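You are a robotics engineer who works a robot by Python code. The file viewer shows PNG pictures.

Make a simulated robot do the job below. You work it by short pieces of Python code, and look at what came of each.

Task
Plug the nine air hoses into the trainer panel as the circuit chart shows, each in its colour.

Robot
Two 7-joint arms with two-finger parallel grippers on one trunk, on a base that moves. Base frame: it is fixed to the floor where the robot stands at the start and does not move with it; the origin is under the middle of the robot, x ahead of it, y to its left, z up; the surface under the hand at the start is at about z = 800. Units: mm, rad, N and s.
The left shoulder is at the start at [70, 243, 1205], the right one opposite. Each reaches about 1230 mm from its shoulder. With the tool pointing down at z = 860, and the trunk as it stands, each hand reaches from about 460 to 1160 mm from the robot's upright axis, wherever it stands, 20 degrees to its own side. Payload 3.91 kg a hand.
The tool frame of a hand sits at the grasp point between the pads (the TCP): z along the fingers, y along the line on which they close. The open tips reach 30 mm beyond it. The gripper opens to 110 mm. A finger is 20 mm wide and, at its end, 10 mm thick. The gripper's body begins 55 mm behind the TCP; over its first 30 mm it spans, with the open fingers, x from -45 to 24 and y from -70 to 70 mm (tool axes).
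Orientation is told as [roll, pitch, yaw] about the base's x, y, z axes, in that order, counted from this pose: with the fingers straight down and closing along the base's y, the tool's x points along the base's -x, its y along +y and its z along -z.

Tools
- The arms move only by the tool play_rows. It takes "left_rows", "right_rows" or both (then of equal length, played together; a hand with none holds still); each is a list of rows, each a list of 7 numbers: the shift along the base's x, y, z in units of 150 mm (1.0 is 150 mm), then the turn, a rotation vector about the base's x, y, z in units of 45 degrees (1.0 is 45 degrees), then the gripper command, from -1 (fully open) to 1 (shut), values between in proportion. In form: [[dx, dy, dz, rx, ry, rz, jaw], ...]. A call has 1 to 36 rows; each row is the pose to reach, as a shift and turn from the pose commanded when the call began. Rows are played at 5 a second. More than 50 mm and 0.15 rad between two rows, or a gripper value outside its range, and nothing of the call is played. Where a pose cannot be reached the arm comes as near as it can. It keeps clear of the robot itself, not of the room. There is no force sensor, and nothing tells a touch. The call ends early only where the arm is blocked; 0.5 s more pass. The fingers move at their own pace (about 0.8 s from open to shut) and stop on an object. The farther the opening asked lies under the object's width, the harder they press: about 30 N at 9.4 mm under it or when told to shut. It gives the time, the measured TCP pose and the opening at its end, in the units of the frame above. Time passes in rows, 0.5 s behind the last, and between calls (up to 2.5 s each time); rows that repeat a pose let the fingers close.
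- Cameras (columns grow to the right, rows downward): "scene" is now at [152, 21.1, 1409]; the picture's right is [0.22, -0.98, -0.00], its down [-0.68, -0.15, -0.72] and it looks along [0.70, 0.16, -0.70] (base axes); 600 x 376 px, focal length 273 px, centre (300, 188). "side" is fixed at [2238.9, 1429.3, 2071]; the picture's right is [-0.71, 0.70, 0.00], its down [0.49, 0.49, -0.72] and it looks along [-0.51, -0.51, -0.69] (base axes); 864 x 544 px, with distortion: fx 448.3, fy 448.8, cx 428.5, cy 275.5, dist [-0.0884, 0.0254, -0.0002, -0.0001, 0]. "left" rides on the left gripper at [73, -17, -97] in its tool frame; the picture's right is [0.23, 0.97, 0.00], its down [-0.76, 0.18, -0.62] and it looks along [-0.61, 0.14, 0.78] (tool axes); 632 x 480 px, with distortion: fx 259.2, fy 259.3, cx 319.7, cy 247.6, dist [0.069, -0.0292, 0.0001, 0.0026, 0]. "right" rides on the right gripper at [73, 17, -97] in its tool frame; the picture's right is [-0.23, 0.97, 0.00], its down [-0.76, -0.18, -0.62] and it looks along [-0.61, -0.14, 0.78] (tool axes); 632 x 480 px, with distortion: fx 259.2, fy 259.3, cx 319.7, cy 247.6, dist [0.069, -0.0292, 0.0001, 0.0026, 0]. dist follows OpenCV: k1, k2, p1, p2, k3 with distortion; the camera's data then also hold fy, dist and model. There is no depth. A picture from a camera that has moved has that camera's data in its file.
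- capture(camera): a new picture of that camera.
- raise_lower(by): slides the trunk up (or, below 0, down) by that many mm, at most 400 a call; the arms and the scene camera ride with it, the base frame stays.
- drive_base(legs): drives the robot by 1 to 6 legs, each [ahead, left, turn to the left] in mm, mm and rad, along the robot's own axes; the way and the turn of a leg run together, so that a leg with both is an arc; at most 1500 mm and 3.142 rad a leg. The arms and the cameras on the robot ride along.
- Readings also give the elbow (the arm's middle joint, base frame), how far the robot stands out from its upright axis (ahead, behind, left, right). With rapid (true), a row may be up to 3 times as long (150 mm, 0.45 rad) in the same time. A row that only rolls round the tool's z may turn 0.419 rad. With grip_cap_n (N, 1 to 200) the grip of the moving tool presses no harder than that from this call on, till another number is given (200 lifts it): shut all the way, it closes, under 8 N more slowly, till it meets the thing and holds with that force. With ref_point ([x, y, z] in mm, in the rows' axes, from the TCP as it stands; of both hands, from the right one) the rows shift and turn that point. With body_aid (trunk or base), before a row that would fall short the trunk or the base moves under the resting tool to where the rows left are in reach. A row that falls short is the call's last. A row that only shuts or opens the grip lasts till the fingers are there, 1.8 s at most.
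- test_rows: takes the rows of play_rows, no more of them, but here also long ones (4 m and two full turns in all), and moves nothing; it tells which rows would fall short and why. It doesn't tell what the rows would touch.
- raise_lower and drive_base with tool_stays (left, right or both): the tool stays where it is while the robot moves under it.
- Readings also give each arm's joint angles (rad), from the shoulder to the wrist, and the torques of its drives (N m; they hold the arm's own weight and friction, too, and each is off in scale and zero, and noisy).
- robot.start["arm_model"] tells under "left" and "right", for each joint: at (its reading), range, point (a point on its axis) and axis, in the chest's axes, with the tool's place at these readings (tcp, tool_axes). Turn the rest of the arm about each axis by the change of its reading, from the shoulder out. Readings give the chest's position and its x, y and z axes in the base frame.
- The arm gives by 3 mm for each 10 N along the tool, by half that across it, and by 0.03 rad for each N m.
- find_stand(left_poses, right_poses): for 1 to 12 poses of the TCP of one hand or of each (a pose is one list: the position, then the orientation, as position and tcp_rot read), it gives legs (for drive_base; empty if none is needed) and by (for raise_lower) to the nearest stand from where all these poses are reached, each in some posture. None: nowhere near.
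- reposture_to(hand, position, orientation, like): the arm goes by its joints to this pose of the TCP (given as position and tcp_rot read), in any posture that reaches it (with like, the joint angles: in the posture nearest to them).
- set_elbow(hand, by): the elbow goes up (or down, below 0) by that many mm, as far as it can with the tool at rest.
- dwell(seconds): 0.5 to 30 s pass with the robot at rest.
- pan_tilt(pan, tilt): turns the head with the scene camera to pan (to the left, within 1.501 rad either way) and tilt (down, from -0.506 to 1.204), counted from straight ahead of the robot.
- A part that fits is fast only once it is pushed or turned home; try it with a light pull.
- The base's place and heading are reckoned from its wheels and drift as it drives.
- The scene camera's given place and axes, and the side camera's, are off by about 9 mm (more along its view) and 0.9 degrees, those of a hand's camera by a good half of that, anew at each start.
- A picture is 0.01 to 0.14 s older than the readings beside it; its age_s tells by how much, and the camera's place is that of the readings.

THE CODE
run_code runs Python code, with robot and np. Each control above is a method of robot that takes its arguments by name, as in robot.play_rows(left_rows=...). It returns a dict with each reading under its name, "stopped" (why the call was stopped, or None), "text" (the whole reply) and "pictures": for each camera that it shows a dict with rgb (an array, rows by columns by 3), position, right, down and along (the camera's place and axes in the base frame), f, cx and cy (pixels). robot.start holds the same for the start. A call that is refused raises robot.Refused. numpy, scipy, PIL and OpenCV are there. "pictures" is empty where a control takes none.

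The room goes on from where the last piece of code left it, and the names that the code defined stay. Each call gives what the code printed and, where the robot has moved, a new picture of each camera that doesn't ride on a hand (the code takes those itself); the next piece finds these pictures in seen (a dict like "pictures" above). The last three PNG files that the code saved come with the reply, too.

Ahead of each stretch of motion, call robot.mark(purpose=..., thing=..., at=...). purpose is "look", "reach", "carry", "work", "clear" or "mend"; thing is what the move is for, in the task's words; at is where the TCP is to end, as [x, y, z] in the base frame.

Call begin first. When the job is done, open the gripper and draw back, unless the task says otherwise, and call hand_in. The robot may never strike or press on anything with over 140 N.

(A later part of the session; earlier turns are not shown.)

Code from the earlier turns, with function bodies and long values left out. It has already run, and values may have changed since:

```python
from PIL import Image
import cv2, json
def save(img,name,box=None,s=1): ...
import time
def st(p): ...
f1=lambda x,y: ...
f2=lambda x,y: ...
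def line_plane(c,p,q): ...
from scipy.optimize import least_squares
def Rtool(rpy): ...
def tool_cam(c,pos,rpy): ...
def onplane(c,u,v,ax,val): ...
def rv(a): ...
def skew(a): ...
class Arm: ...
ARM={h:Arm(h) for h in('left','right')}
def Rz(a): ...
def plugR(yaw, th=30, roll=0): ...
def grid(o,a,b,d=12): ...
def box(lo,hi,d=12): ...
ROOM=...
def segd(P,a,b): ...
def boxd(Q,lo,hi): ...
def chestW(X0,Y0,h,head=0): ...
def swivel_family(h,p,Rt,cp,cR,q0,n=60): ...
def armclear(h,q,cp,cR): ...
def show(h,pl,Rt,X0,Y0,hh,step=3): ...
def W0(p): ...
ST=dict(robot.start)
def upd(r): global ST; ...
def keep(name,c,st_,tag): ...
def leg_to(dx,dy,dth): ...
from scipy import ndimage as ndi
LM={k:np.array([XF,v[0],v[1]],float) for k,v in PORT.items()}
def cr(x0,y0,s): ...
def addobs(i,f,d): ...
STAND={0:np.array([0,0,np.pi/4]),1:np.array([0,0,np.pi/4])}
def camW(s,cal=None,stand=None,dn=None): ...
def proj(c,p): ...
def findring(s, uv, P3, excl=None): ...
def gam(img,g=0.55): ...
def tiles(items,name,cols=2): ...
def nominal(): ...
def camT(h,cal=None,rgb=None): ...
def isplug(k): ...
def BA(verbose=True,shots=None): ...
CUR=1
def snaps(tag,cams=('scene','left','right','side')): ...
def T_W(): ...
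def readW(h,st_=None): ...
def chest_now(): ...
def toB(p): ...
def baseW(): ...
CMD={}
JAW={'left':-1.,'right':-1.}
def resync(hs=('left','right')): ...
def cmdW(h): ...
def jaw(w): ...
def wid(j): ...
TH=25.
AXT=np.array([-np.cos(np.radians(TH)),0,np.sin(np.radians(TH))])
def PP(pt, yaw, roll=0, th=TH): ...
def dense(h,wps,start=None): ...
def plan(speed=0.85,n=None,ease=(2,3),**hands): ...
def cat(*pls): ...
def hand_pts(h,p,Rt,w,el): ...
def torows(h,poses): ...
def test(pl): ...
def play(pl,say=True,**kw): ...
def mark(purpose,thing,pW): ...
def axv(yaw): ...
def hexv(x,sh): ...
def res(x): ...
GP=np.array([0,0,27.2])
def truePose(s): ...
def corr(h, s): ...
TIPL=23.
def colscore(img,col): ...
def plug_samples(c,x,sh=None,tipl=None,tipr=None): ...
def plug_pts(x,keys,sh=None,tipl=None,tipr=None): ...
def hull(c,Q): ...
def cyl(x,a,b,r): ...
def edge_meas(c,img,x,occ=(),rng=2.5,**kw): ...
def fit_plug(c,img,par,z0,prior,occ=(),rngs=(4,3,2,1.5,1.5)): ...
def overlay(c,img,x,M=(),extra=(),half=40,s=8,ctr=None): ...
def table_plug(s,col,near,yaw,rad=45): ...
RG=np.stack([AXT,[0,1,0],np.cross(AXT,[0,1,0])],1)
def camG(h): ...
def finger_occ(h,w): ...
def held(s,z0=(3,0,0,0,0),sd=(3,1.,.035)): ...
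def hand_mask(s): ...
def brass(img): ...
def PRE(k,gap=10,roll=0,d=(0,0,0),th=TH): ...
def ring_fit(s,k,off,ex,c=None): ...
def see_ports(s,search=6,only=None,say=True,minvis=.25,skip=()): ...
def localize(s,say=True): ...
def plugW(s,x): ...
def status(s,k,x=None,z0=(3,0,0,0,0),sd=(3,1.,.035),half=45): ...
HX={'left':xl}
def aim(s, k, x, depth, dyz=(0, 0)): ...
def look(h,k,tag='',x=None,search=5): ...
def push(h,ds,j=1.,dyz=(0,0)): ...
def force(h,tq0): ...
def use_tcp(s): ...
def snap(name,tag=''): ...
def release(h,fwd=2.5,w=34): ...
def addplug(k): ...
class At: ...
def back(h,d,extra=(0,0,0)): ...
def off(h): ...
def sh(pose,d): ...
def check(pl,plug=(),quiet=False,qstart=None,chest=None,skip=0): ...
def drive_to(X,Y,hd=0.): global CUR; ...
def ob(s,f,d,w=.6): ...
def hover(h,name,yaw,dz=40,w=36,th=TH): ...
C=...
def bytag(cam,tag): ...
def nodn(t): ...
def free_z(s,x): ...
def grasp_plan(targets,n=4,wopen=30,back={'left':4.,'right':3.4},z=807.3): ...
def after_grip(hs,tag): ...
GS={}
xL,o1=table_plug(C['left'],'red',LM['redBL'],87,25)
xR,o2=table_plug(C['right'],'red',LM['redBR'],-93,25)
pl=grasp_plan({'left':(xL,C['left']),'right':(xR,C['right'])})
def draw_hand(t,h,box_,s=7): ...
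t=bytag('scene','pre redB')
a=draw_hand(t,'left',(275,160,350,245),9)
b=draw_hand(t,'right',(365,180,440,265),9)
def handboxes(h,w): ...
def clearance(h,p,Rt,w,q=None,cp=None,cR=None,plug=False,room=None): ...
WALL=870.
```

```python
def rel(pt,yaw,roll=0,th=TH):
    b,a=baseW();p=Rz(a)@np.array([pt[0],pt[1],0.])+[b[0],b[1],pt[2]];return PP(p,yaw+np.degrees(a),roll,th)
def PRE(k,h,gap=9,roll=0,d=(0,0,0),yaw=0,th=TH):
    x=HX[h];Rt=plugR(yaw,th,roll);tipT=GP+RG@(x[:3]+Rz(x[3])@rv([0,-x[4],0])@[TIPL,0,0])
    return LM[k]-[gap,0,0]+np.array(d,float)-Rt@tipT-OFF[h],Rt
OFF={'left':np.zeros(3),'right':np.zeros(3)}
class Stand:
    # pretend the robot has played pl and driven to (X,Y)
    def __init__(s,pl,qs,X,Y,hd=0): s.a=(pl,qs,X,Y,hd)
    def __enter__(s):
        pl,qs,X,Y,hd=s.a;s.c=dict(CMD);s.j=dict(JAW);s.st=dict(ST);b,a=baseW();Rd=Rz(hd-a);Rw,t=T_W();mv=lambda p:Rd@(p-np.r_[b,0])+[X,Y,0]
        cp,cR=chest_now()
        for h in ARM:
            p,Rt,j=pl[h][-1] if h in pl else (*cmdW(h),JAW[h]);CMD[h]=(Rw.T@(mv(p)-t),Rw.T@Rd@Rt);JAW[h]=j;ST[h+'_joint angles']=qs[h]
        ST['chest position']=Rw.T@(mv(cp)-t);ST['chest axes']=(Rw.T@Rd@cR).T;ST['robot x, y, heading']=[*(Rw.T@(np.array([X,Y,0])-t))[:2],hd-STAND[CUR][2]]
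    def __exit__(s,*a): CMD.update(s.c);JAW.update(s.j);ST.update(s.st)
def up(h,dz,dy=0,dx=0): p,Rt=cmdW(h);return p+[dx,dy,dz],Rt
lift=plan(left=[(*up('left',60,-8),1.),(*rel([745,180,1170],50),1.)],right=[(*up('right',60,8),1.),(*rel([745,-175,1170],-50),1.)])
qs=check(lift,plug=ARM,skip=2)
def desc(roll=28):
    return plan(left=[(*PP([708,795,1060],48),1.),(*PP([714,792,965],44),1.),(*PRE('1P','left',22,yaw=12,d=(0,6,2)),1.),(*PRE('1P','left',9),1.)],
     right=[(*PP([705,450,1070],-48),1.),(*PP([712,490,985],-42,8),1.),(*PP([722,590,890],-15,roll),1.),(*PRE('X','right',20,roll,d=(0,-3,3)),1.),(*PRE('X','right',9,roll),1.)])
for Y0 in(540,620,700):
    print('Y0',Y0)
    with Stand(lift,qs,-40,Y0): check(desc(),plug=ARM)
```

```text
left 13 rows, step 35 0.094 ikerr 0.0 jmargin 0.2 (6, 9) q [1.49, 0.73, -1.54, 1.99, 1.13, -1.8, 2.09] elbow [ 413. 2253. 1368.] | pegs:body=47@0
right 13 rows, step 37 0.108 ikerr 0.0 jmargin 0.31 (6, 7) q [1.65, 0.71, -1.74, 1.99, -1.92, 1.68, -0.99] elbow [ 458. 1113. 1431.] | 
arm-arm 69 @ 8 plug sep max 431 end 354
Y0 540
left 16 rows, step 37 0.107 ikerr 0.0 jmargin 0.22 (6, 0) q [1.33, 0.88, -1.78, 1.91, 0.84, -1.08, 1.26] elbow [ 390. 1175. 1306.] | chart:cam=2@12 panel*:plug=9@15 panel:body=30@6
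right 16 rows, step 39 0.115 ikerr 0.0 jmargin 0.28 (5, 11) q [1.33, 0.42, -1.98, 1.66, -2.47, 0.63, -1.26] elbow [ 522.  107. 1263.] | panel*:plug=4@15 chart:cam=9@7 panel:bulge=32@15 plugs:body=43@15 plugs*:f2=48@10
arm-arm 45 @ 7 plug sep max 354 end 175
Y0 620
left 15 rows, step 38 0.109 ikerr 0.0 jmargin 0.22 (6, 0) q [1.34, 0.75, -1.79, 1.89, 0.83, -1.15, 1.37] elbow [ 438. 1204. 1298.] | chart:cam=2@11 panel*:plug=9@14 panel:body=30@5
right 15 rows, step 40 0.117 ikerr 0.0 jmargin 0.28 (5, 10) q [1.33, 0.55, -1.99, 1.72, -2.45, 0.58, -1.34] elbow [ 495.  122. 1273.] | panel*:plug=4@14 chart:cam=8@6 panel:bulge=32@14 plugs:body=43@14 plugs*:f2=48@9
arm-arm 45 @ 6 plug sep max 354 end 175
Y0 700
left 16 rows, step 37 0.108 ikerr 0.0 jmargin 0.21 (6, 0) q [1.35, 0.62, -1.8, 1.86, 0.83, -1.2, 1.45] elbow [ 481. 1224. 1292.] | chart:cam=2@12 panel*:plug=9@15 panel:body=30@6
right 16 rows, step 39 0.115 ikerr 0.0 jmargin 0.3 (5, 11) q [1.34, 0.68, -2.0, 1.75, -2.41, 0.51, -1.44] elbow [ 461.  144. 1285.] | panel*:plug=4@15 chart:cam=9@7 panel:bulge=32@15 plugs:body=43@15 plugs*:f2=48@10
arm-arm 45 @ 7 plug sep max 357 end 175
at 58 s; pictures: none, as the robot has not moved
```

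```python
from scipy.spatial import cKDTree
ROOM['chart']=np.vstack([grid([443,598,803],[-3,363,0],[153,0,262],5),grid([440,598,803],[0,363,0],[173,0,0],8)])
def edges_pts(lo,hi,d=12):
    lo=np.array(lo,float);hi=np.array(hi,float);return box(lo,hi,d)
_HP={}
def hand_cloud(h,w,plug):
    key=(h,round(w/4),plug)
    if key not in _HP:
        sy=-1 if h=='left' else 1;cam=np.array([79,sy*19,-107.]);pts=[edges_pts(lo,hi,14) for lo,hi in handboxes(h,w).values()];r=[np.zeros(len(p)) for p in pts]
        pts+=[cam[None],np.linspace(cam,[25,0,-138.],6),np.array([[0,0,-192.]]),np.array([[0,0,z] for z in(-125,-145,-165.)])];r+=[[18],[12]*6,[43],[34]*3]
        if plug: pts.append(np.array([GP+AXT*a for a in(-15,-5,5,15,25)]));r.append([4,8,8,4,0])
        _HP[key]=(np.vstack(pts),np.concatenate(r))
    return _HP[key]
def build_field():
    global FLD,FLO
    FLO=np.array([380,200,795.]);shp=(125,330,115);occ=np.ones(shp,bool);G=np.vstack([v for k,v in ROOM.items() if k!='pegs']);ix=((G-FLO)/4).round().astype(int);ok=((ix>=0)&(ix<shp)).all(1);ix=ix[ok];G=G[ok]
    occ[ix[:,0],ix[:,1],ix[:,2]]=False;ind=ndi.distance_transform_edt(occ,return_distances=False,return_indices=True);near=np.zeros(shp+(3,),np.float32);near[ix[:,0],ix[:,1],ix[:,2]]=G
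    gi=np.stack(np.meshgrid(*[np.arange(n) for n in shp],indexing='ij'),-1)*4+FLO;FLD=np.linalg.norm(gi-near[ind[0],ind[1],ind[2]],axis=-1).astype(np.float32)
def fdist(Q):
    g=(Q-FLO)/4;gc=np.clip(g,0,np.array(FLD.shape)-1);d=ndi.map_coordinates(FLD,gc.T,order=1)+4*np.linalg.norm(g-gc,axis=1)
    d=np.minimum(d,WALL-Q[:,0]);return np.where((Q[:,0]>772)&(Q[:,1]>290)&(Q[:,1]<860)&(Q[:,2]<1090),-d-1,d)
def path_clear(h,poses,w,plug,elbows=None):
    Pt,r=hand_cloud(h,w,plug);ps=np.array([p[0] for p in poses]);Rs=np.array([p[1] for p in poses]);Q=np.einsum('nij,kj->nki',Rs,Pt)+ps[:,None]
    d=(fdist(Q.reshape(-1,3)).reshape(len(ps),-1)-r).min(1)
    if elbows is not None:
        wr=ps-Rs[:,:,2]*192;u=np.linspace(0,.7,15);F=wr[:,None]+(elbows-wr)[:,None]*u[None,:,None];d=np.minimum(d,fdist(F.reshape(-1,3)).reshape(len(ps),-1).min(1)-43)
    return d
def W6(v,j): return (*PP(v[:3],v[3],v[4],v[5]),j)
def tune(h,free,head=(),tail=(),j=1.,plug=True,sig=(4,4,4,4,3,3),it=350,elbow=None,goal=22,seed=0):
    rng=np.random.default_rng(seed);V0=np.array(free,float);V=V0.copy();sig=np.array(sig,float);w=max(wid(j),15)
    def cost(V):
        ps,Rr,js,s=dense(h,list(head)+[W6(v,j) for v in V]+list(tail));i=np.searchsorted(s,np.linspace(0,s[-1],50)).clip(0,len(s)-1);Rm=Rr[i].as_matrix()
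        d=path_clear(h,list(zip(ps[i],Rm)),w,plug,None if elbow is None else np.array(elbow,float)[None])
        return (np.maximum(goal-d,0)**3).mean()+0.25*(((V-V0)/sig)**2).sum()+1.5*s[-1],d
    c,d=cost(V)
    for n in range(it):
        U=V.copy();k=rng.integers(len(V));U[k]+=rng.normal(size=6)*sig*(rng.random(6)<.5);c2,d2=cost(U)
        if c2<c: V,c,d=U,c2,d2
    print(h,'tuned',V.round().astype(int).tolist(),'clear',d[::3].round().astype(int).tolist(),'min',d.min().round(1));return list(head)+[W6(v,j) for v in V]+list(tail)
t0=time.time();build_field();print(time.time()-t0)
def desc2():
    wl=tune('left',[[708,795,1060,48,0,25],[716,792,960,44,8,25],[728,783,935,20,15,22]],tail=[(*PRE('1P','left',7,15),1.)],elbow=[440,1200,1300])
    wr=tune('right',[[705,450,1070,-48,0,25],[712,490,985,-42,8,25],[722,590,890,-15,28,25]],tail=[(*PRE('X','right',9,28),1.)],elbow=[495,120,1275])
    return plan(left=wl,right=wr,speed=.75)
with Stand(lift,qs,-40,620): check(desc2(),plug=ARM)
print(time.time()-t0)
```

```text
4.561241626739502
left tuned [[709, 798, 1062, 49, 2, 25], [717, 792, 961, 43, 8, 26], [726, 781, 923, 6, 16, 25]] clear [63, 50, 49, 44, 34, 31, 24, 22, 21, 22, 24, 26, 26, 24, 23, 20, 15] min 11.9
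right tuned [[706, 451, 1073, -48, 1, 24], [723, 493, 978, -53, 7, 26], [716, 596, 874, -9, 29, 23]] clear [71, 62, 48, 46, 43, 26, 24, 29, 29, 27, 24, 21, 21, 21, 24, 29, 15] min 8.9
left 19 rows, step 29 0.084 ikerr 0.0 jmargin 0.22 (6, 0) q [1.39, 0.65, -1.87, 1.86, 0.8, -1.37, 1.36] elbow [ 474. 1160. 1311.] | panel*:plug=7@18 chart:cam=12@18 panel:bulge=20@8
right 19 rows, step 34 0.099 ikerr 0.0 jmargin 0.32 (5, 14) q [1.34, 0.55, -2.0, 1.72, -2.46, 0.57, -1.32] elbow [ 496.  123. 1276.] | panel*:plug=4@18 chart:cam=20@12 panel:body=24@6 plugs*:f2=37@13 plugs:body=43@18
arm-arm 12 @ 8 plug sep max 354 end 175
17.303951025009155
at 58 s; pictures: none, as the robot has not moved
```

```python
mark('carry','second red hose to SUPPLY X and VALVE 1 P',PRE('1P','left',7,15)[0])
play(lift)
C=snaps('lifted redB',('scene','side'))
def hose_low(t,col='red'):
    pass
save(C['scene']['rgb'],'a.png',(150,60,480,260),4)
```

```text
left grip pt [ 671.8 1866.7 1169.9] read-cmd [ 0.1 -1.  -0.1] [1. 7. 1.] w 14.3 q [1.499, 0.733, -1.536, 2.016, 1.14, -1.815, 2.105] elbow [ 409. 2258. 1370.]
right grip pt [ 683.6 1513.8 1168. ] read-cmd [ 0.8  1.  -2. ] [ 2.  0. -3.] w 14.6 q [1.672, 0.714, -1.747, 2.012, -1.918, 1.686, -0.97] elbow [ 450. 1111. 1437.]
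at 62 s; pictures: scene, side, a.png
```

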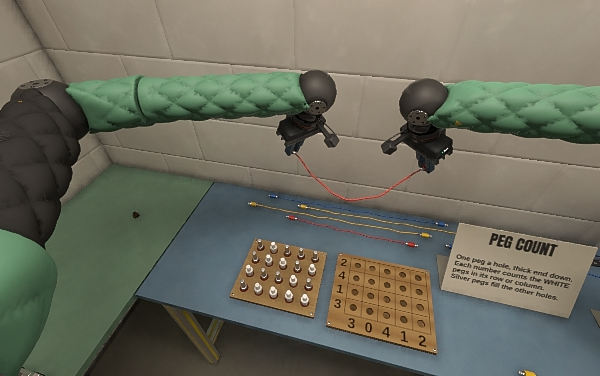

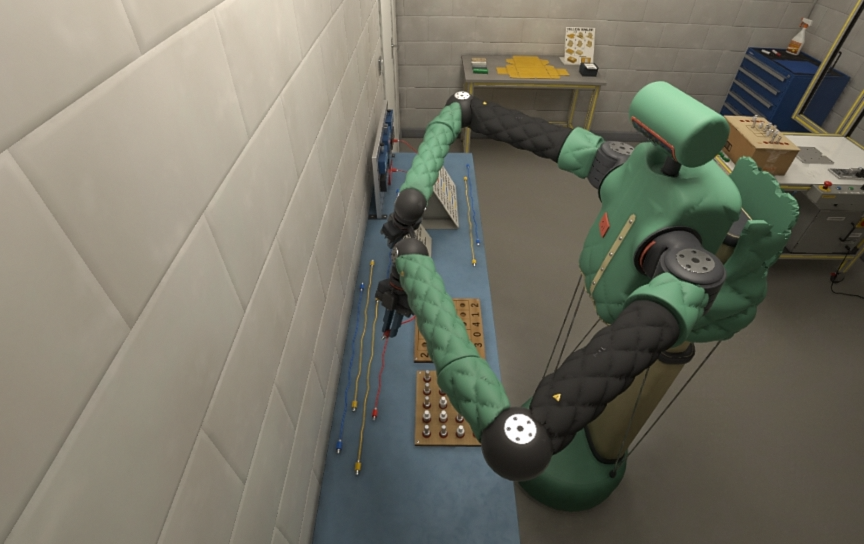

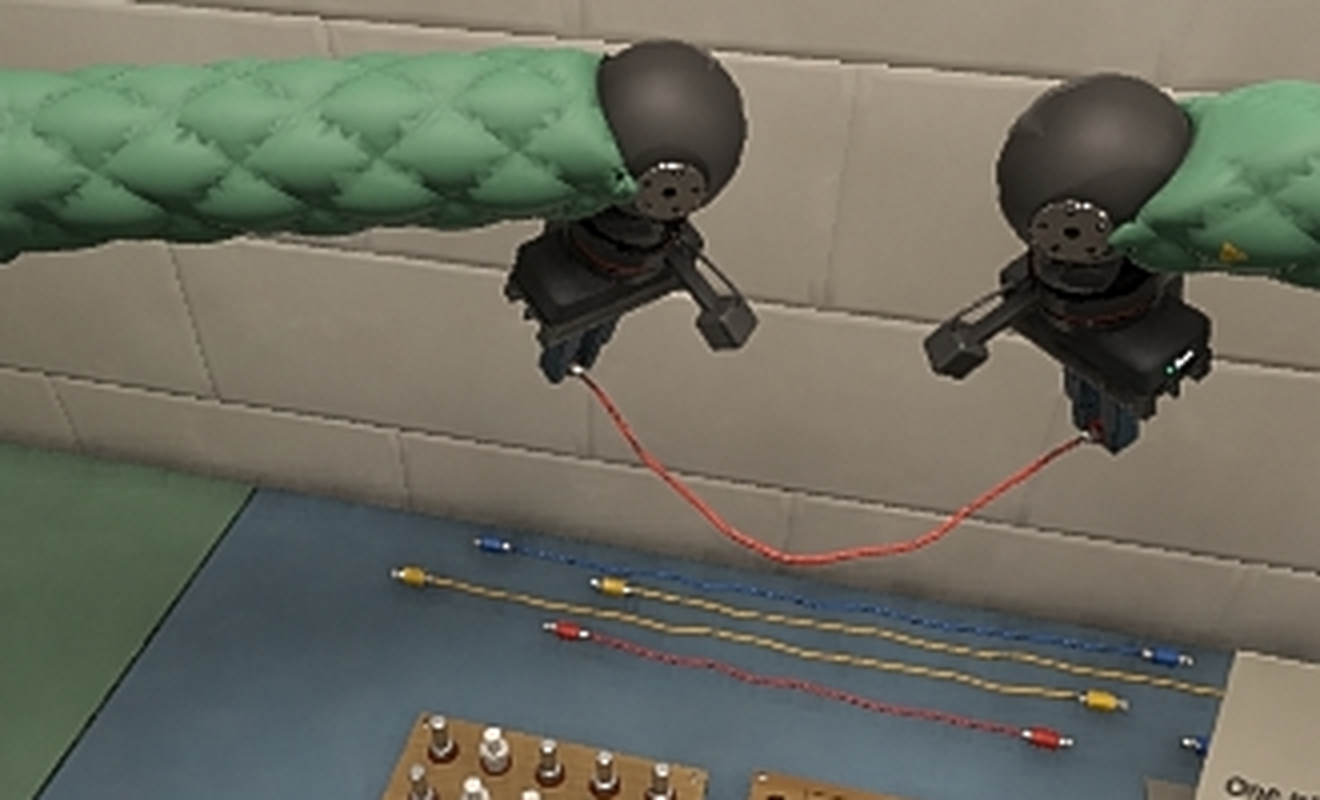

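```python
def fit_stand(shots):
    sh_=[s for s in shots if s.get('obs')];T0=STAND[CUR].copy();b0,_=baseW();x,y,a=ST['robot x, y, heading'];n=len(sh_)
    def Tof(z):
        th=T0[2]+z[2]/1000;t=b0+z[:2]-Rz(th)[:2,:2]@[x,y];return np.r_[t,th]
    def res(z):
        o=[z[:3]/[30,30,25]]
        for i,s in enumerate(sh_):
            d=z[3+6*i:9+6*i];sg=np.repeat(SN2[s['cam']],3);ks=list(s['obs']);ob_=np.array([s['obs'][k] for k in ks])
            o+=[((proj(camW(s,stand=Tof(z),dn=d*sg),[LM[k] for k in ks])-ob_[:,:2])/ob_[:,2:]).ravel(),d]
        return np.concatenate(o)
    o=least_squares(res,np.zeros(3+6*n),loss='soft_l1',f_scale=2);STAND[CUR]=Tof(o.x)
    for i,s in enumerate(sh_): s['dn']=o.x[3+6*i:9+6*i]*np.repeat(SN2[s['cam']],3)
    b,a=baseW();print('stand: base',b,round(np.degrees(a),2),'moved',o.x[:3],'max res',np.abs(o.fun).max().round(1),[s['dn'][:3].round(1).tolist() for s in sh_])
SN2={'left':(.8,.0018),'right':(.8,.0018),'scene':(1.,.002)}
def relocate(C):
    see_ports(C['scene'],14);fit_stand([C['scene']])
    for h in ARM: see_ports(C[h],8)
    C['scene'].pop('dn',None);see_ports(C['scene'],3);fit_stand([C[k] for k in('scene','left','right')])
drive_to(-40,620)
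C=snaps('panel2');relocate(C)
save(C['scene']['rgb'],'a.png',(130,60,480,300),4);save(np.hstack([C['left']['rgb'],C['right']['rgb']]),'b.png')
```

```text
leg [11.117, -1045.074, -0.031]
base (array([-52.3, 596.2]), np.float64(-0.02017660402770549)) stopped None
scene ports: OUT(4.0,0.8) IN(3.8,0.9) CLOSE(3.5,0.8) OPEN(3.4,0.9) DOWN(3.0,0.8) 3B(3.7,0.9) 3A(3.5,0.8) 2B(3.2,0.9) 1B(3.0,0.8) 1P(2.9,0.9) 1A(2.8,0.8)
stand: base [-49.3 607.7] -1.2 moved [ 3.1 11.5 -0.8] max res 0.4 [[0.0, 0.0, -0.2]]
left ports: UP(0.0,0.4;r9.23,3.67,n80,e0.21) DOWN(-0.3,-0.0) 1P(-0.3,0.1) 1A(-0.3,0.0)
right ports: OUT(0.9,0.6) IN(0.7,0.9;r9.07,3.87,n80,e0.19) 3B(0.6,0.8) 3A(0.7,1.2)
scene ports: OUT(0.1,-0.3) IN(0.1,-0.2) CLOSE(0.0,-0.3) OPEN(0.1,-0.2) DOWN(0.0,-0.2) 3B(0.1,-0.2) 3A(0.0,-0.2) 2B(-0.0,-0.2) 1B(0.0,-0.2) 1P(0.0,-0.2) 1A(-0.0,-0.2)
stand: base [-50.1 607.7] -1.21 moved [-0.8  0.  -0.2] max res 0.6 [[0.3, 0.0, -0.3], [0.1, -0.4, 0.5], [-0.3, 0.4, 0.1]]
at 68 s; pictures: scene, side, a.png, b.png
```

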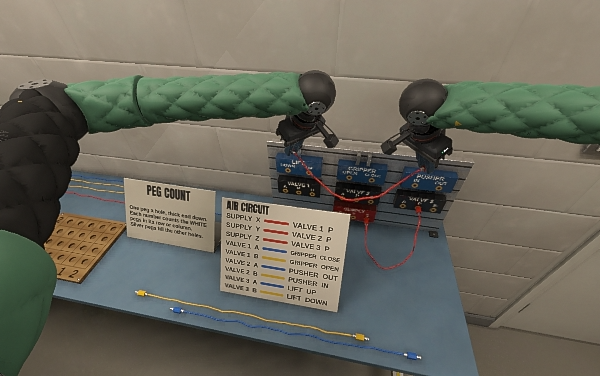

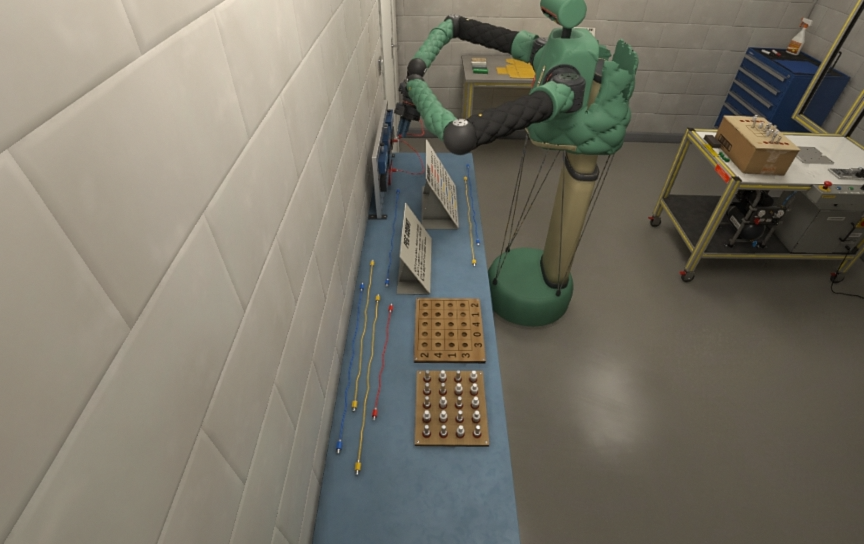

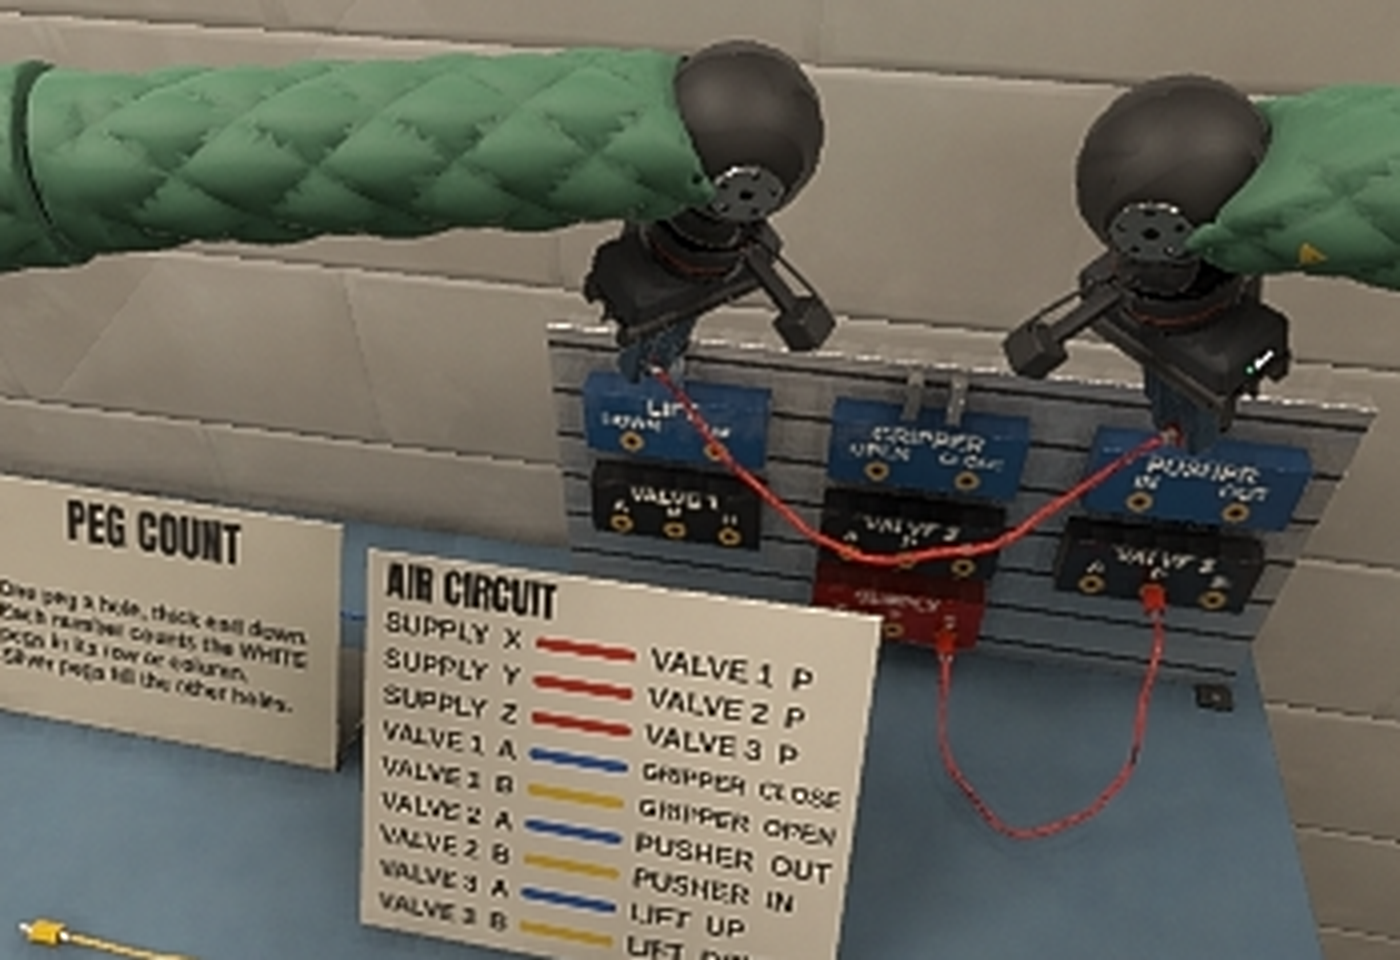

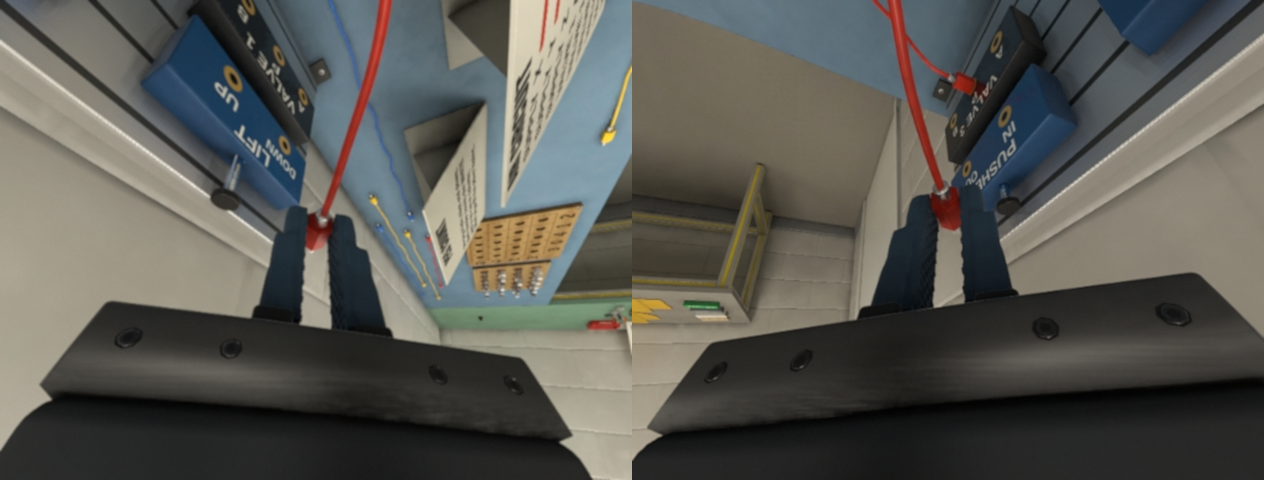

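```python
cl=camW(C['left']);cs=camW(C['scene'])
print('chTL left cam',proj(cl,LM['chTL']),'scene',(proj(cs,[LM['chTL'],LM['chTR']])+.5-[130,60])*4)
tiles([(C['left']['rgb'],(470,150,550,230),8),(C['side']['rgb'],(385,100,465,180),8)],'a.png')
wl=tune('left',[[712,800,1062,50,2,25],[717,795,961,45,8,26],[726,781,925,8,16,25]],tail=[(*PRE('1P','left',7,15),1.)],elbow=[470,1160,1310])
wr=tune('right',[[712,425,1060,-52,0,25],[715,455,985,-48,5,25],[716,590,880,-10,28,24]],tail=[(*PRE('X','right',9,28),1.)],elbow=[495,120,1275])
pl=plan(left=wl,right=wr,speed=.75);qs=check(pl,plug=ARM);test(pl)
for i in range(0,len(pl['left']),2): print(i,[(pl[h][i][0]+pl[h][i][1]@GP).round().tolist() for h in ARM])
```

```text
chTL left cam [[502.  205.9]] scene [[365.7 552.7]
 [880.6 616.6]]
left tuned [[712, 800, 1062, 50, 2, 25], [716, 796, 962, 45, 9, 27], [725, 783, 917, 2, 19, 23]] clear [67, 52, 48, 41, 29, 24, 22, 22, 22, 23, 25, 27, 27, 26, 23, 21, 15] min 11.9
right tuned [[712, 425, 1060, -52, -1, 25], [718, 455, 988, -50, 4, 24], [712, 596, 870, -7, 27, 19]] clear [74, 60, 48, 40, 37, 29, 26, 31, 28, 25, 24, 23, 23, 25, 26, 28, 16] min 8.9
left 18 rows, step 33 0.095 ikerr 0.0 jmargin 0.22 (6, 0) q [1.39, 0.68, -1.87, 1.86, 0.8, -1.36, 1.35] elbow [ 468. 1158. 1312.] | panel*:plug=7@17 chart:cam=12@17 panel:bulge=21@7
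right 18 rows, step 34 0.1 ikerr 0.0 jmargin 0.34 (6, 0) q [1.27, 0.54, -1.89, 1.69, -2.4, 0.62, -1.46] elbow [ 472.  114. 1243.] | panel*:plug=4@17 chart:cam=23@11 panel:body=26@5 plugs*:plug=32@12 plugs:body=43@17
arm-arm 54 @ 7 plug sep max 374 end 175
every row is in reach
0 [[701.0, 782.0, 1160.0], [697.0, 425.0, 1157.0]]
2 [[708.0, 795.0, 1107.0], [707.0, 425.0, 1101.0]]
4 [[713.0, 800.0, 1042.0], [715.0, 431.0, 1033.0]]
6 [[715.0, 797.0, 978.0], [719.0, 466.0, 973.0]]
8 [[718.0, 794.0, 945.0], [718.0, 499.0, 939.0]]
10 [[719.0, 792.0, 933.0], [716.0, 528.0, 916.0]]
12 [[721.0, 789.0, 924.0], [714.0, 557.0, 895.0]]
14 [[723.0, 785.0, 918.0], [712.0, 591.0, 873.0]]
16 [[732.0, 777.0, 936.0], [732.0, 619.0, 857.0]]
at 68 s; pictures: scene, side, a.png
```

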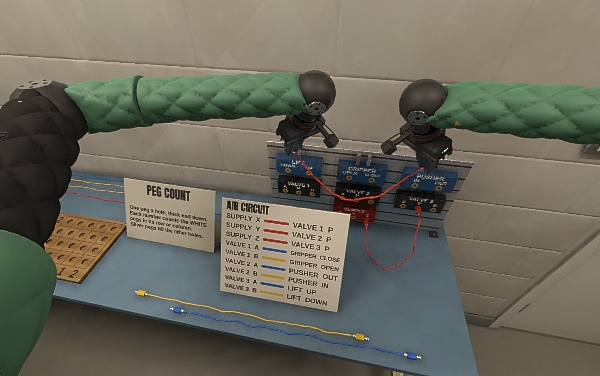

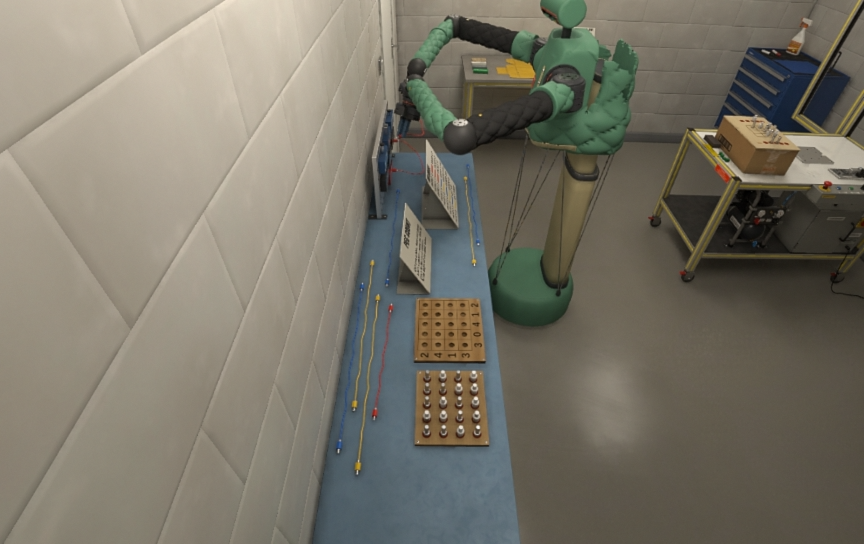

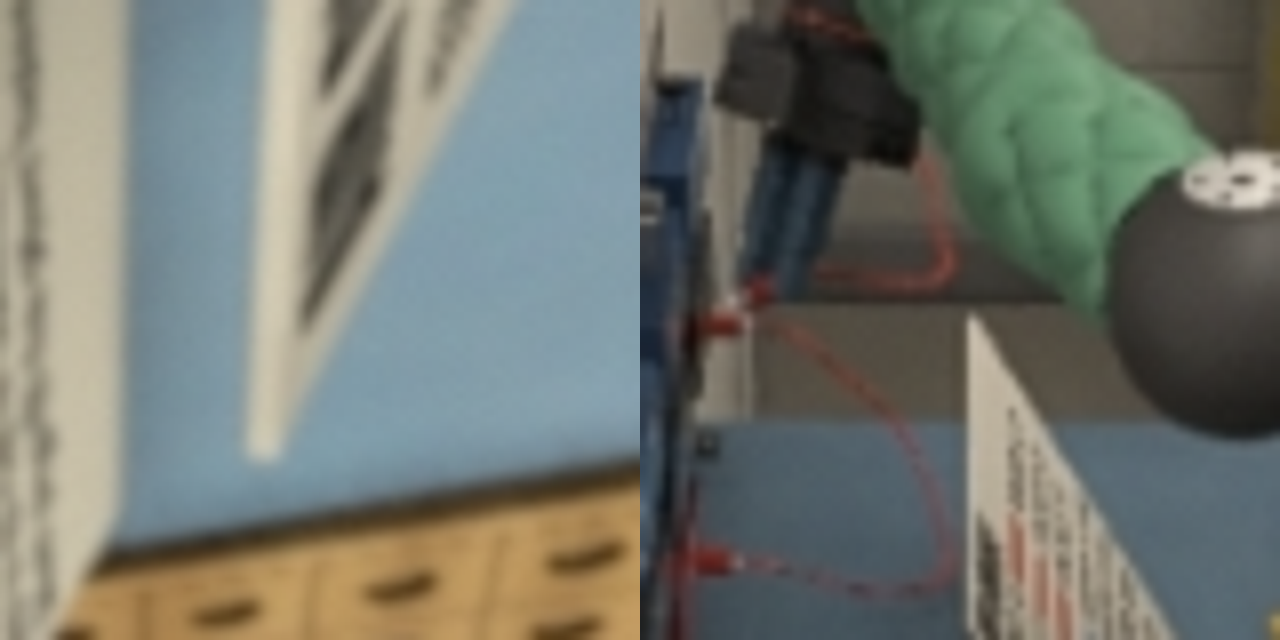

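```python
mark('carry','second red hose to SUPPLY X and VALVE 1 P',pl['left'][-1][0]);play(pl)
def pre_look(tg,tag):
    C=snaps(tag);os_=[]
    for h,k in tg.items():
        s=C[h];see_ports(s,7);localize(s);x,o=status(s,k,HX[h]);os_.append(o)
    save(np.hstack(os_),'b.png');save(np.hstack([C['left']['rgb'],C['right']['rgb']]),'a.png',None,1.4);return C
C=pre_look({'left':'1P','right':'X'},'pre X 1P')
```

```text
left grip pt [735.  777.2 942.4] read-cmd [ 0.4  2.5 -0.7] [1. 4. 1.] w 14.3 q [1.4, 0.688, -1.864, 1.885, 0.799, -1.381, 1.358] elbow [ 465. 1166. 1314.]
right grip pt [739.9 625.7 855.3] read-cmd [1.1 2.  1.3] [-1. -0. -4.] w 14.6 q [1.262, 0.552, -1.873, 1.719, -2.426, 0.637, -1.442] elbow [ 469.  110. 1244.]
left ports: 1B(0.3,0.2;r9.22,3.89,n80,e0.09) 1A(0.3,0.0;r9.05,3.97,n19,e0.10) X(0.4,0.3;r9.16,3.76,n69,e0.20)
left dn [-0.1 -0.  -0.1] [-0.2  0.1 -0.7] res px 0.15 tip sd [0.34, 0.09, 0.18]
left 1P tip-port [-6.71, 2.4, -1.02] axis yaw,pitch [-0.1, 0.1]
right ports: 1B(0.1,0.3;r9.13,3.95,n70,e0.28) X(0.5,0.4;r9.02,3.66,n24,e0.09)
right dn [-0.3 -0.2 -0.2] [ 0.6  0.4 -0.2] res px 0.03 tip sd [0.31, 0.18, 0.18]
right X tip-port [-8.17, 1.7, 1.06] axis yaw,pitch [0.4, -1.3]
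at 73 s; pictures: scene, side, b.png, a.png
```

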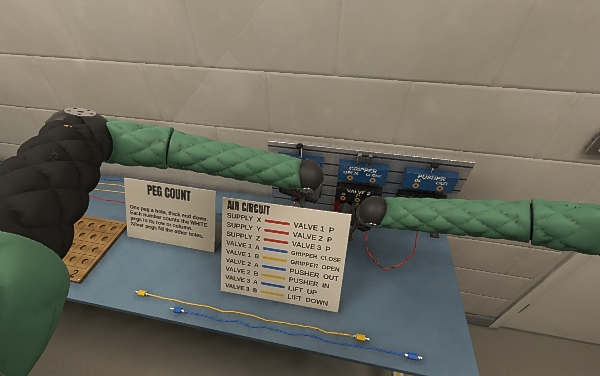

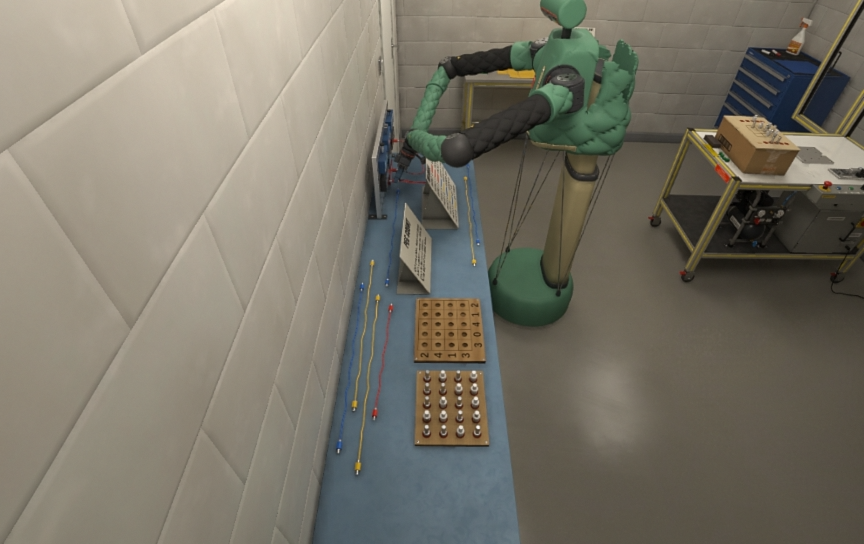

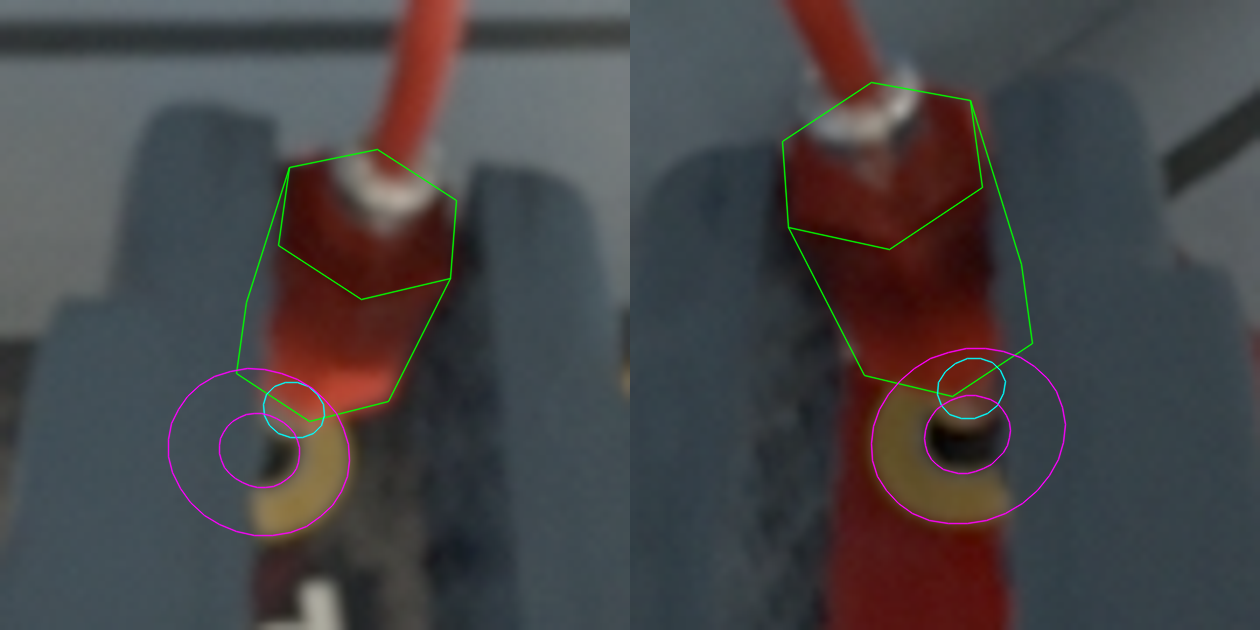

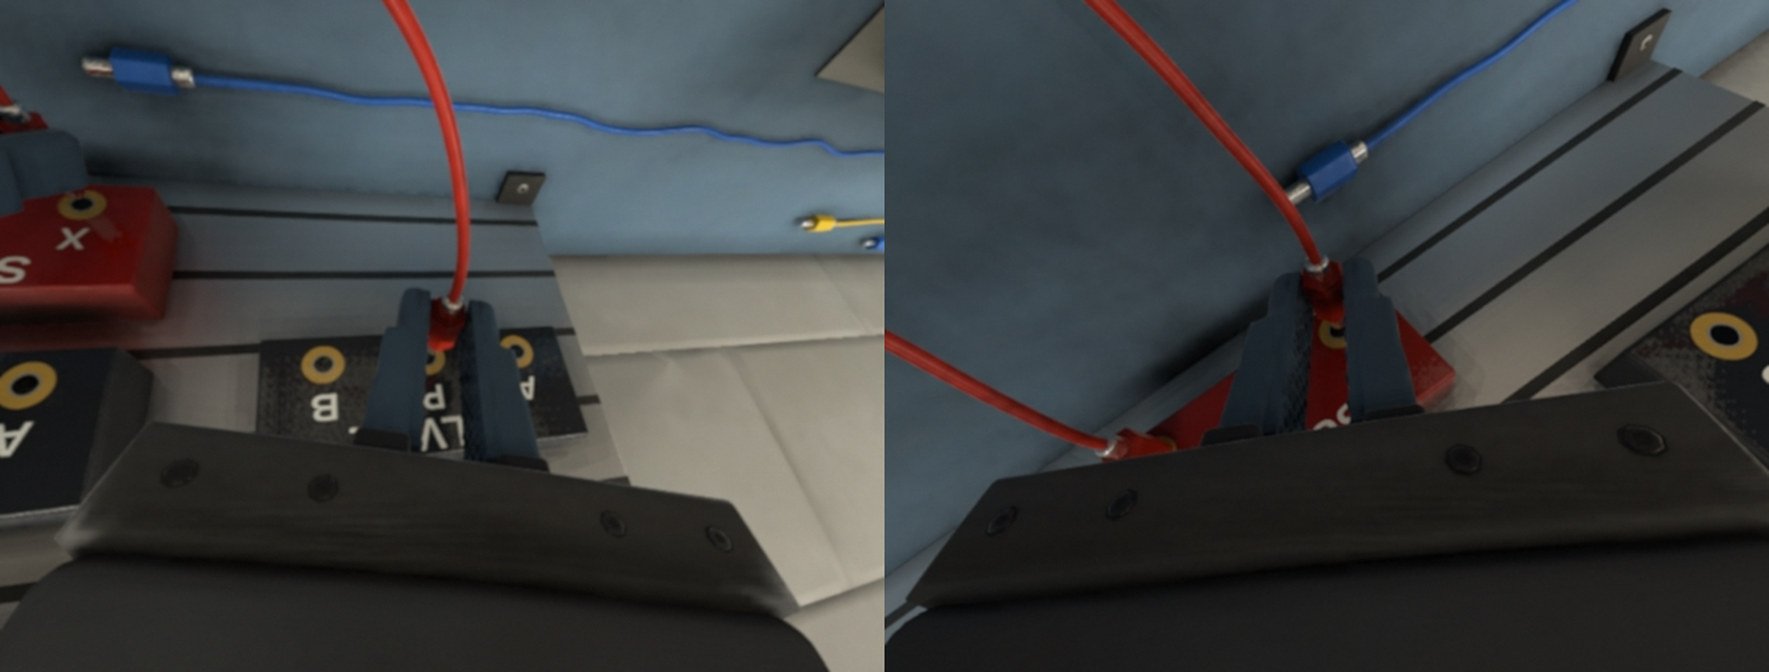

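```python
os_=[]
for s_ in(GS['right'],C['right']):
    x,o=held(s_,z0=(1.5,1.2,0,0,0),sd=(3,.35,.012));os_.append(o)
save(np.hstack(os_),'a.png')
tiles([(gam(bytag('right','pre 3P')['rgb'],.55),(290,175,350,255),10),(gam(C['right']['rgb'],.55),(290,175,350,255),10)],'b.png')
cl=camW(C['left']);ctr,a=plugW(C['right'],x);u=proj(cl,[ctr+a*TIPL,ctr-a*19]);print(u)
im=np.array(Image.fromarray(gam(C['left']['rgb'],.55)).crop((0,60,90,170)).resize((810,990),Image.BICUBIC))
for p in u: cv2.circle(im,tuple(((p+.5-[0,60])*9).astype(int).tolist()),4,(0,255,0),-1)
save(im,'c.png')
```

```text
right held: centre [0.86, -0.4, 1.24] yaw,pitch [ 0.  -0.3] tip [23.86, -0.39, 1.1] n 37 rms 0.65
right held: centre [0.58, -0.65, 1.36] yaw,pitch [-0.   0.6] tip [23.58, -0.67, 1.62] n 33 rms 0.64
[[ 51.9 137.5]
 [  1.9  71.8]]
at 73 s; pictures: a.png, b.png, c.png
```

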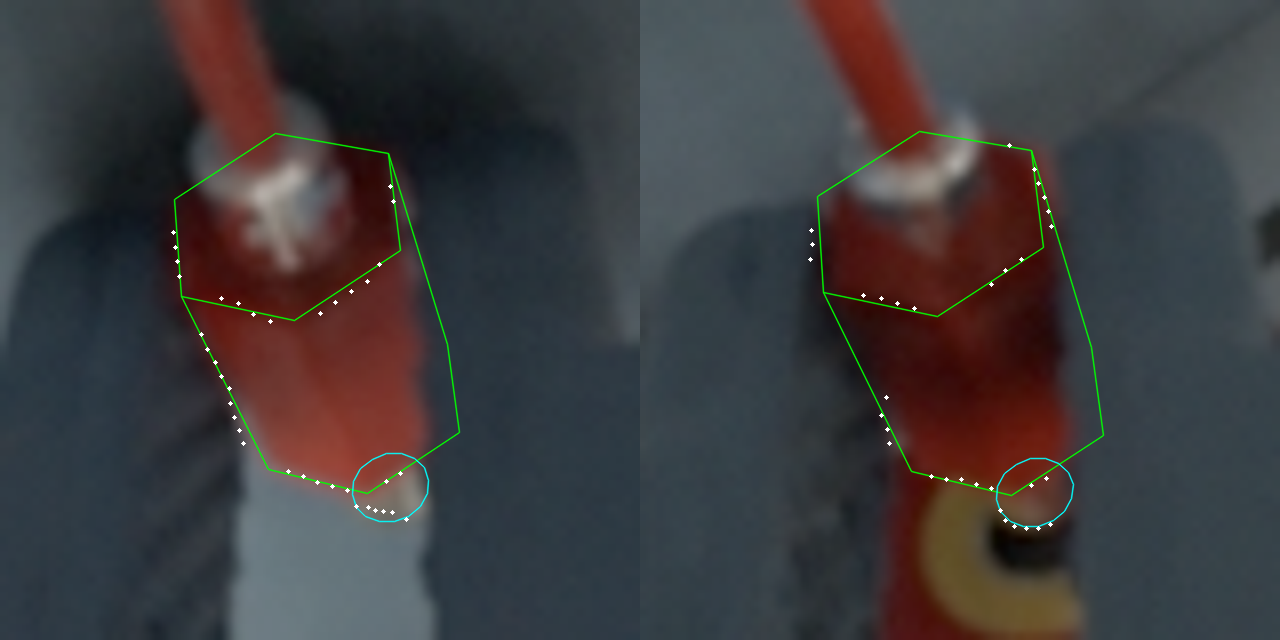

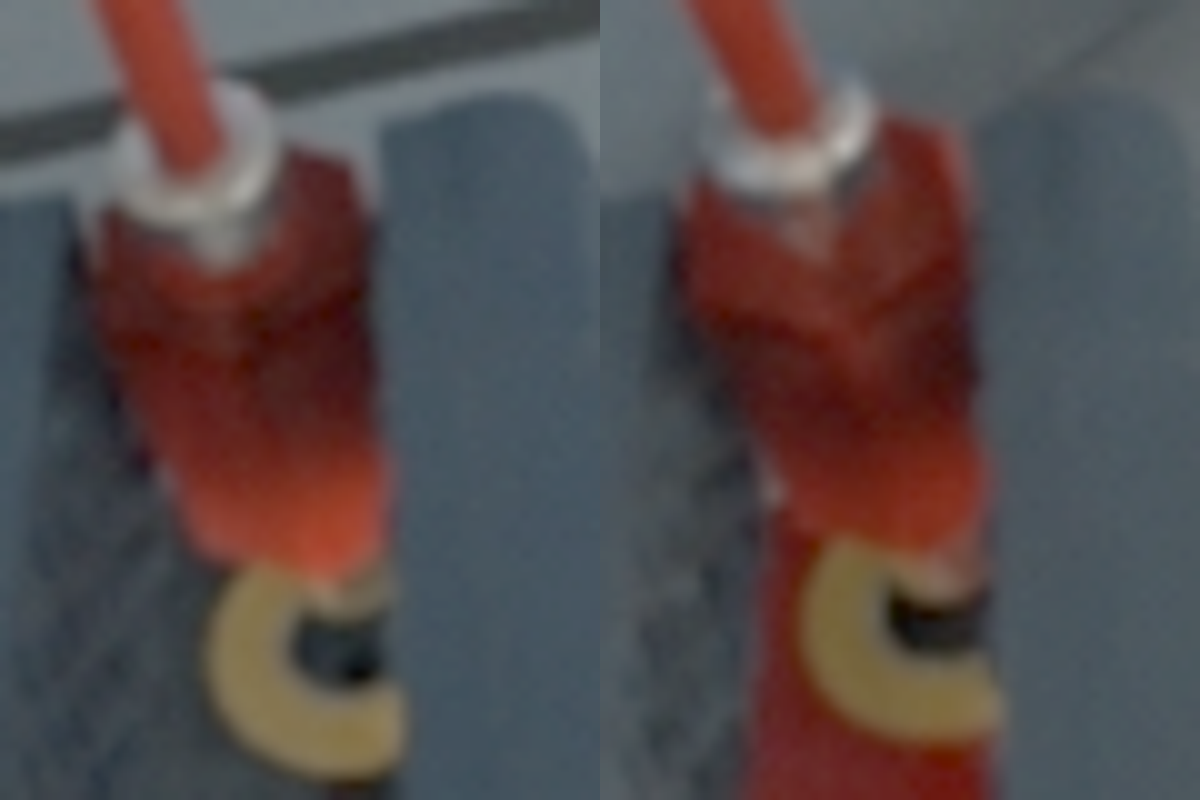

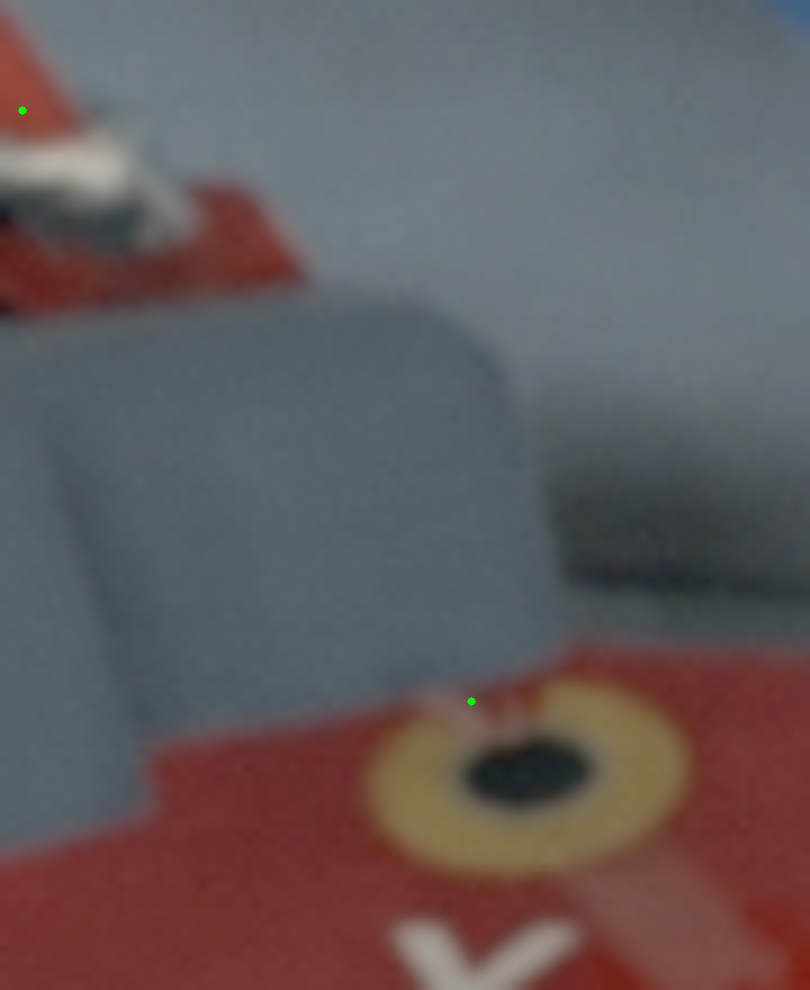

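```python
HX['right']=np.array([.7,-.45,1.3,0,.005,0])
def feed(tg,C,depth=5.5,dyz={}):
    pl={}
    for h,k in tg.items():
        s=C[h];ctr,a=plugW(s,HX[h]);d0=(ctr+a*TIPL-LM[k])[0];TQ[h]=np.array(ST[h+'_joint torques'])
        pl[h]=[(*aim(s,k,HX[h],d,dyz.get(h,(0,0))),1.) for d in(min(-3,d0+3),-2,0,2.5,depth)];DEP[h]=depth
    play(pl,say=False);return report(tg,'feed')
def report(tg,tag):
    os_=[];o_={}
    for h,k in tg.items():
        s,o=look(h,k,tag+' '+k);os_.append(o);ctr,a=plugW(s,HX[h]);o_[h]=ctr+a*TIPL-LM[k];print('   commanded depth',DEP[h],'F',force(h,TQ[h]),'w',ST[h+'_gripper_width'])
    save(np.hstack(os_),'b.png');return o_
def seat(tg,e,over=18.,pull=8.7):
    pl={}
    for h in tg:
        p,Rt=cmdW(h);d=DEP[h];dy=np.r_[0,e[h][1:]]*0
        pl[h]=[(p+[v-d,0,0]+dy,Rt,1.) for v in(9.5,13.5,16.5,over,over,14,10.5,pull)];DEP[h]=pull
    play(pl,say=False);return report(tg,'pulled')
TQ={};DEP={}
tg={'left':'1P','right':'X'}
mark('work','red hose into VALVE 1 P and SUPPLY X',aim(C['left'],'1P',HX['left'],12)[0])
e=feed(tg,C)
```

```text
left ports: 1B(1.3,0.9;r9.16,3.76,n80,e0.12) 1A(0.6,0.8;r9.19,3.79,n57,e0.14)
left dn [-0.7 -0.6 -0.2] [-0.5  0.4 -0.1] res px 0.01 tip sd [0.24, 0.08, 0.13]
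left 1P tip-port [4.37, 0.37, 0.36] axis yaw,pitch [0.2, -0.2]
   commanded depth 5.5 F [ 5.4 -3.2  1.8] w 14.3
no ports
Traceback (most recent call last):
  File "code59", line 8, in feed
    play(pl,say=False);return report(tg,'feed')
                              ~~~~~~^^^^^^^^^^^
  File "code59", line 12, in report
    s,o=look(h,k,tag+' '+k);os_.append(o);ctr,a=plugW(s,HX[h]);o_[h]=ctr+a*TIPL-LM[k];print('   commanded depth',DEP[h],'F',force(h,TQ[h]),'w',ST[h+'_gripper_width'])
        ~~~~^^^^^^^^^^^^^^^
  File "code33", line 15, in look
    s=snap(h,tag);s['stand']=CUR;see_ports(s,search);localize(s);x,o=status(s,k,HX[h] if x is None else x);return s,o
                                                     ~~~~~~~~^^^
  File "code32", line 3, in localize
    ks=list(s['obs']);ob=np.array([s['obs'][k] for k in ks]);Q=np.array([LM[k] for k in ks]);sg=np.array([1.3]*3+[.003]*3)
            ~^^^^^^^
KeyError: 'obs'
at 74 s; pictures: scene, side
```

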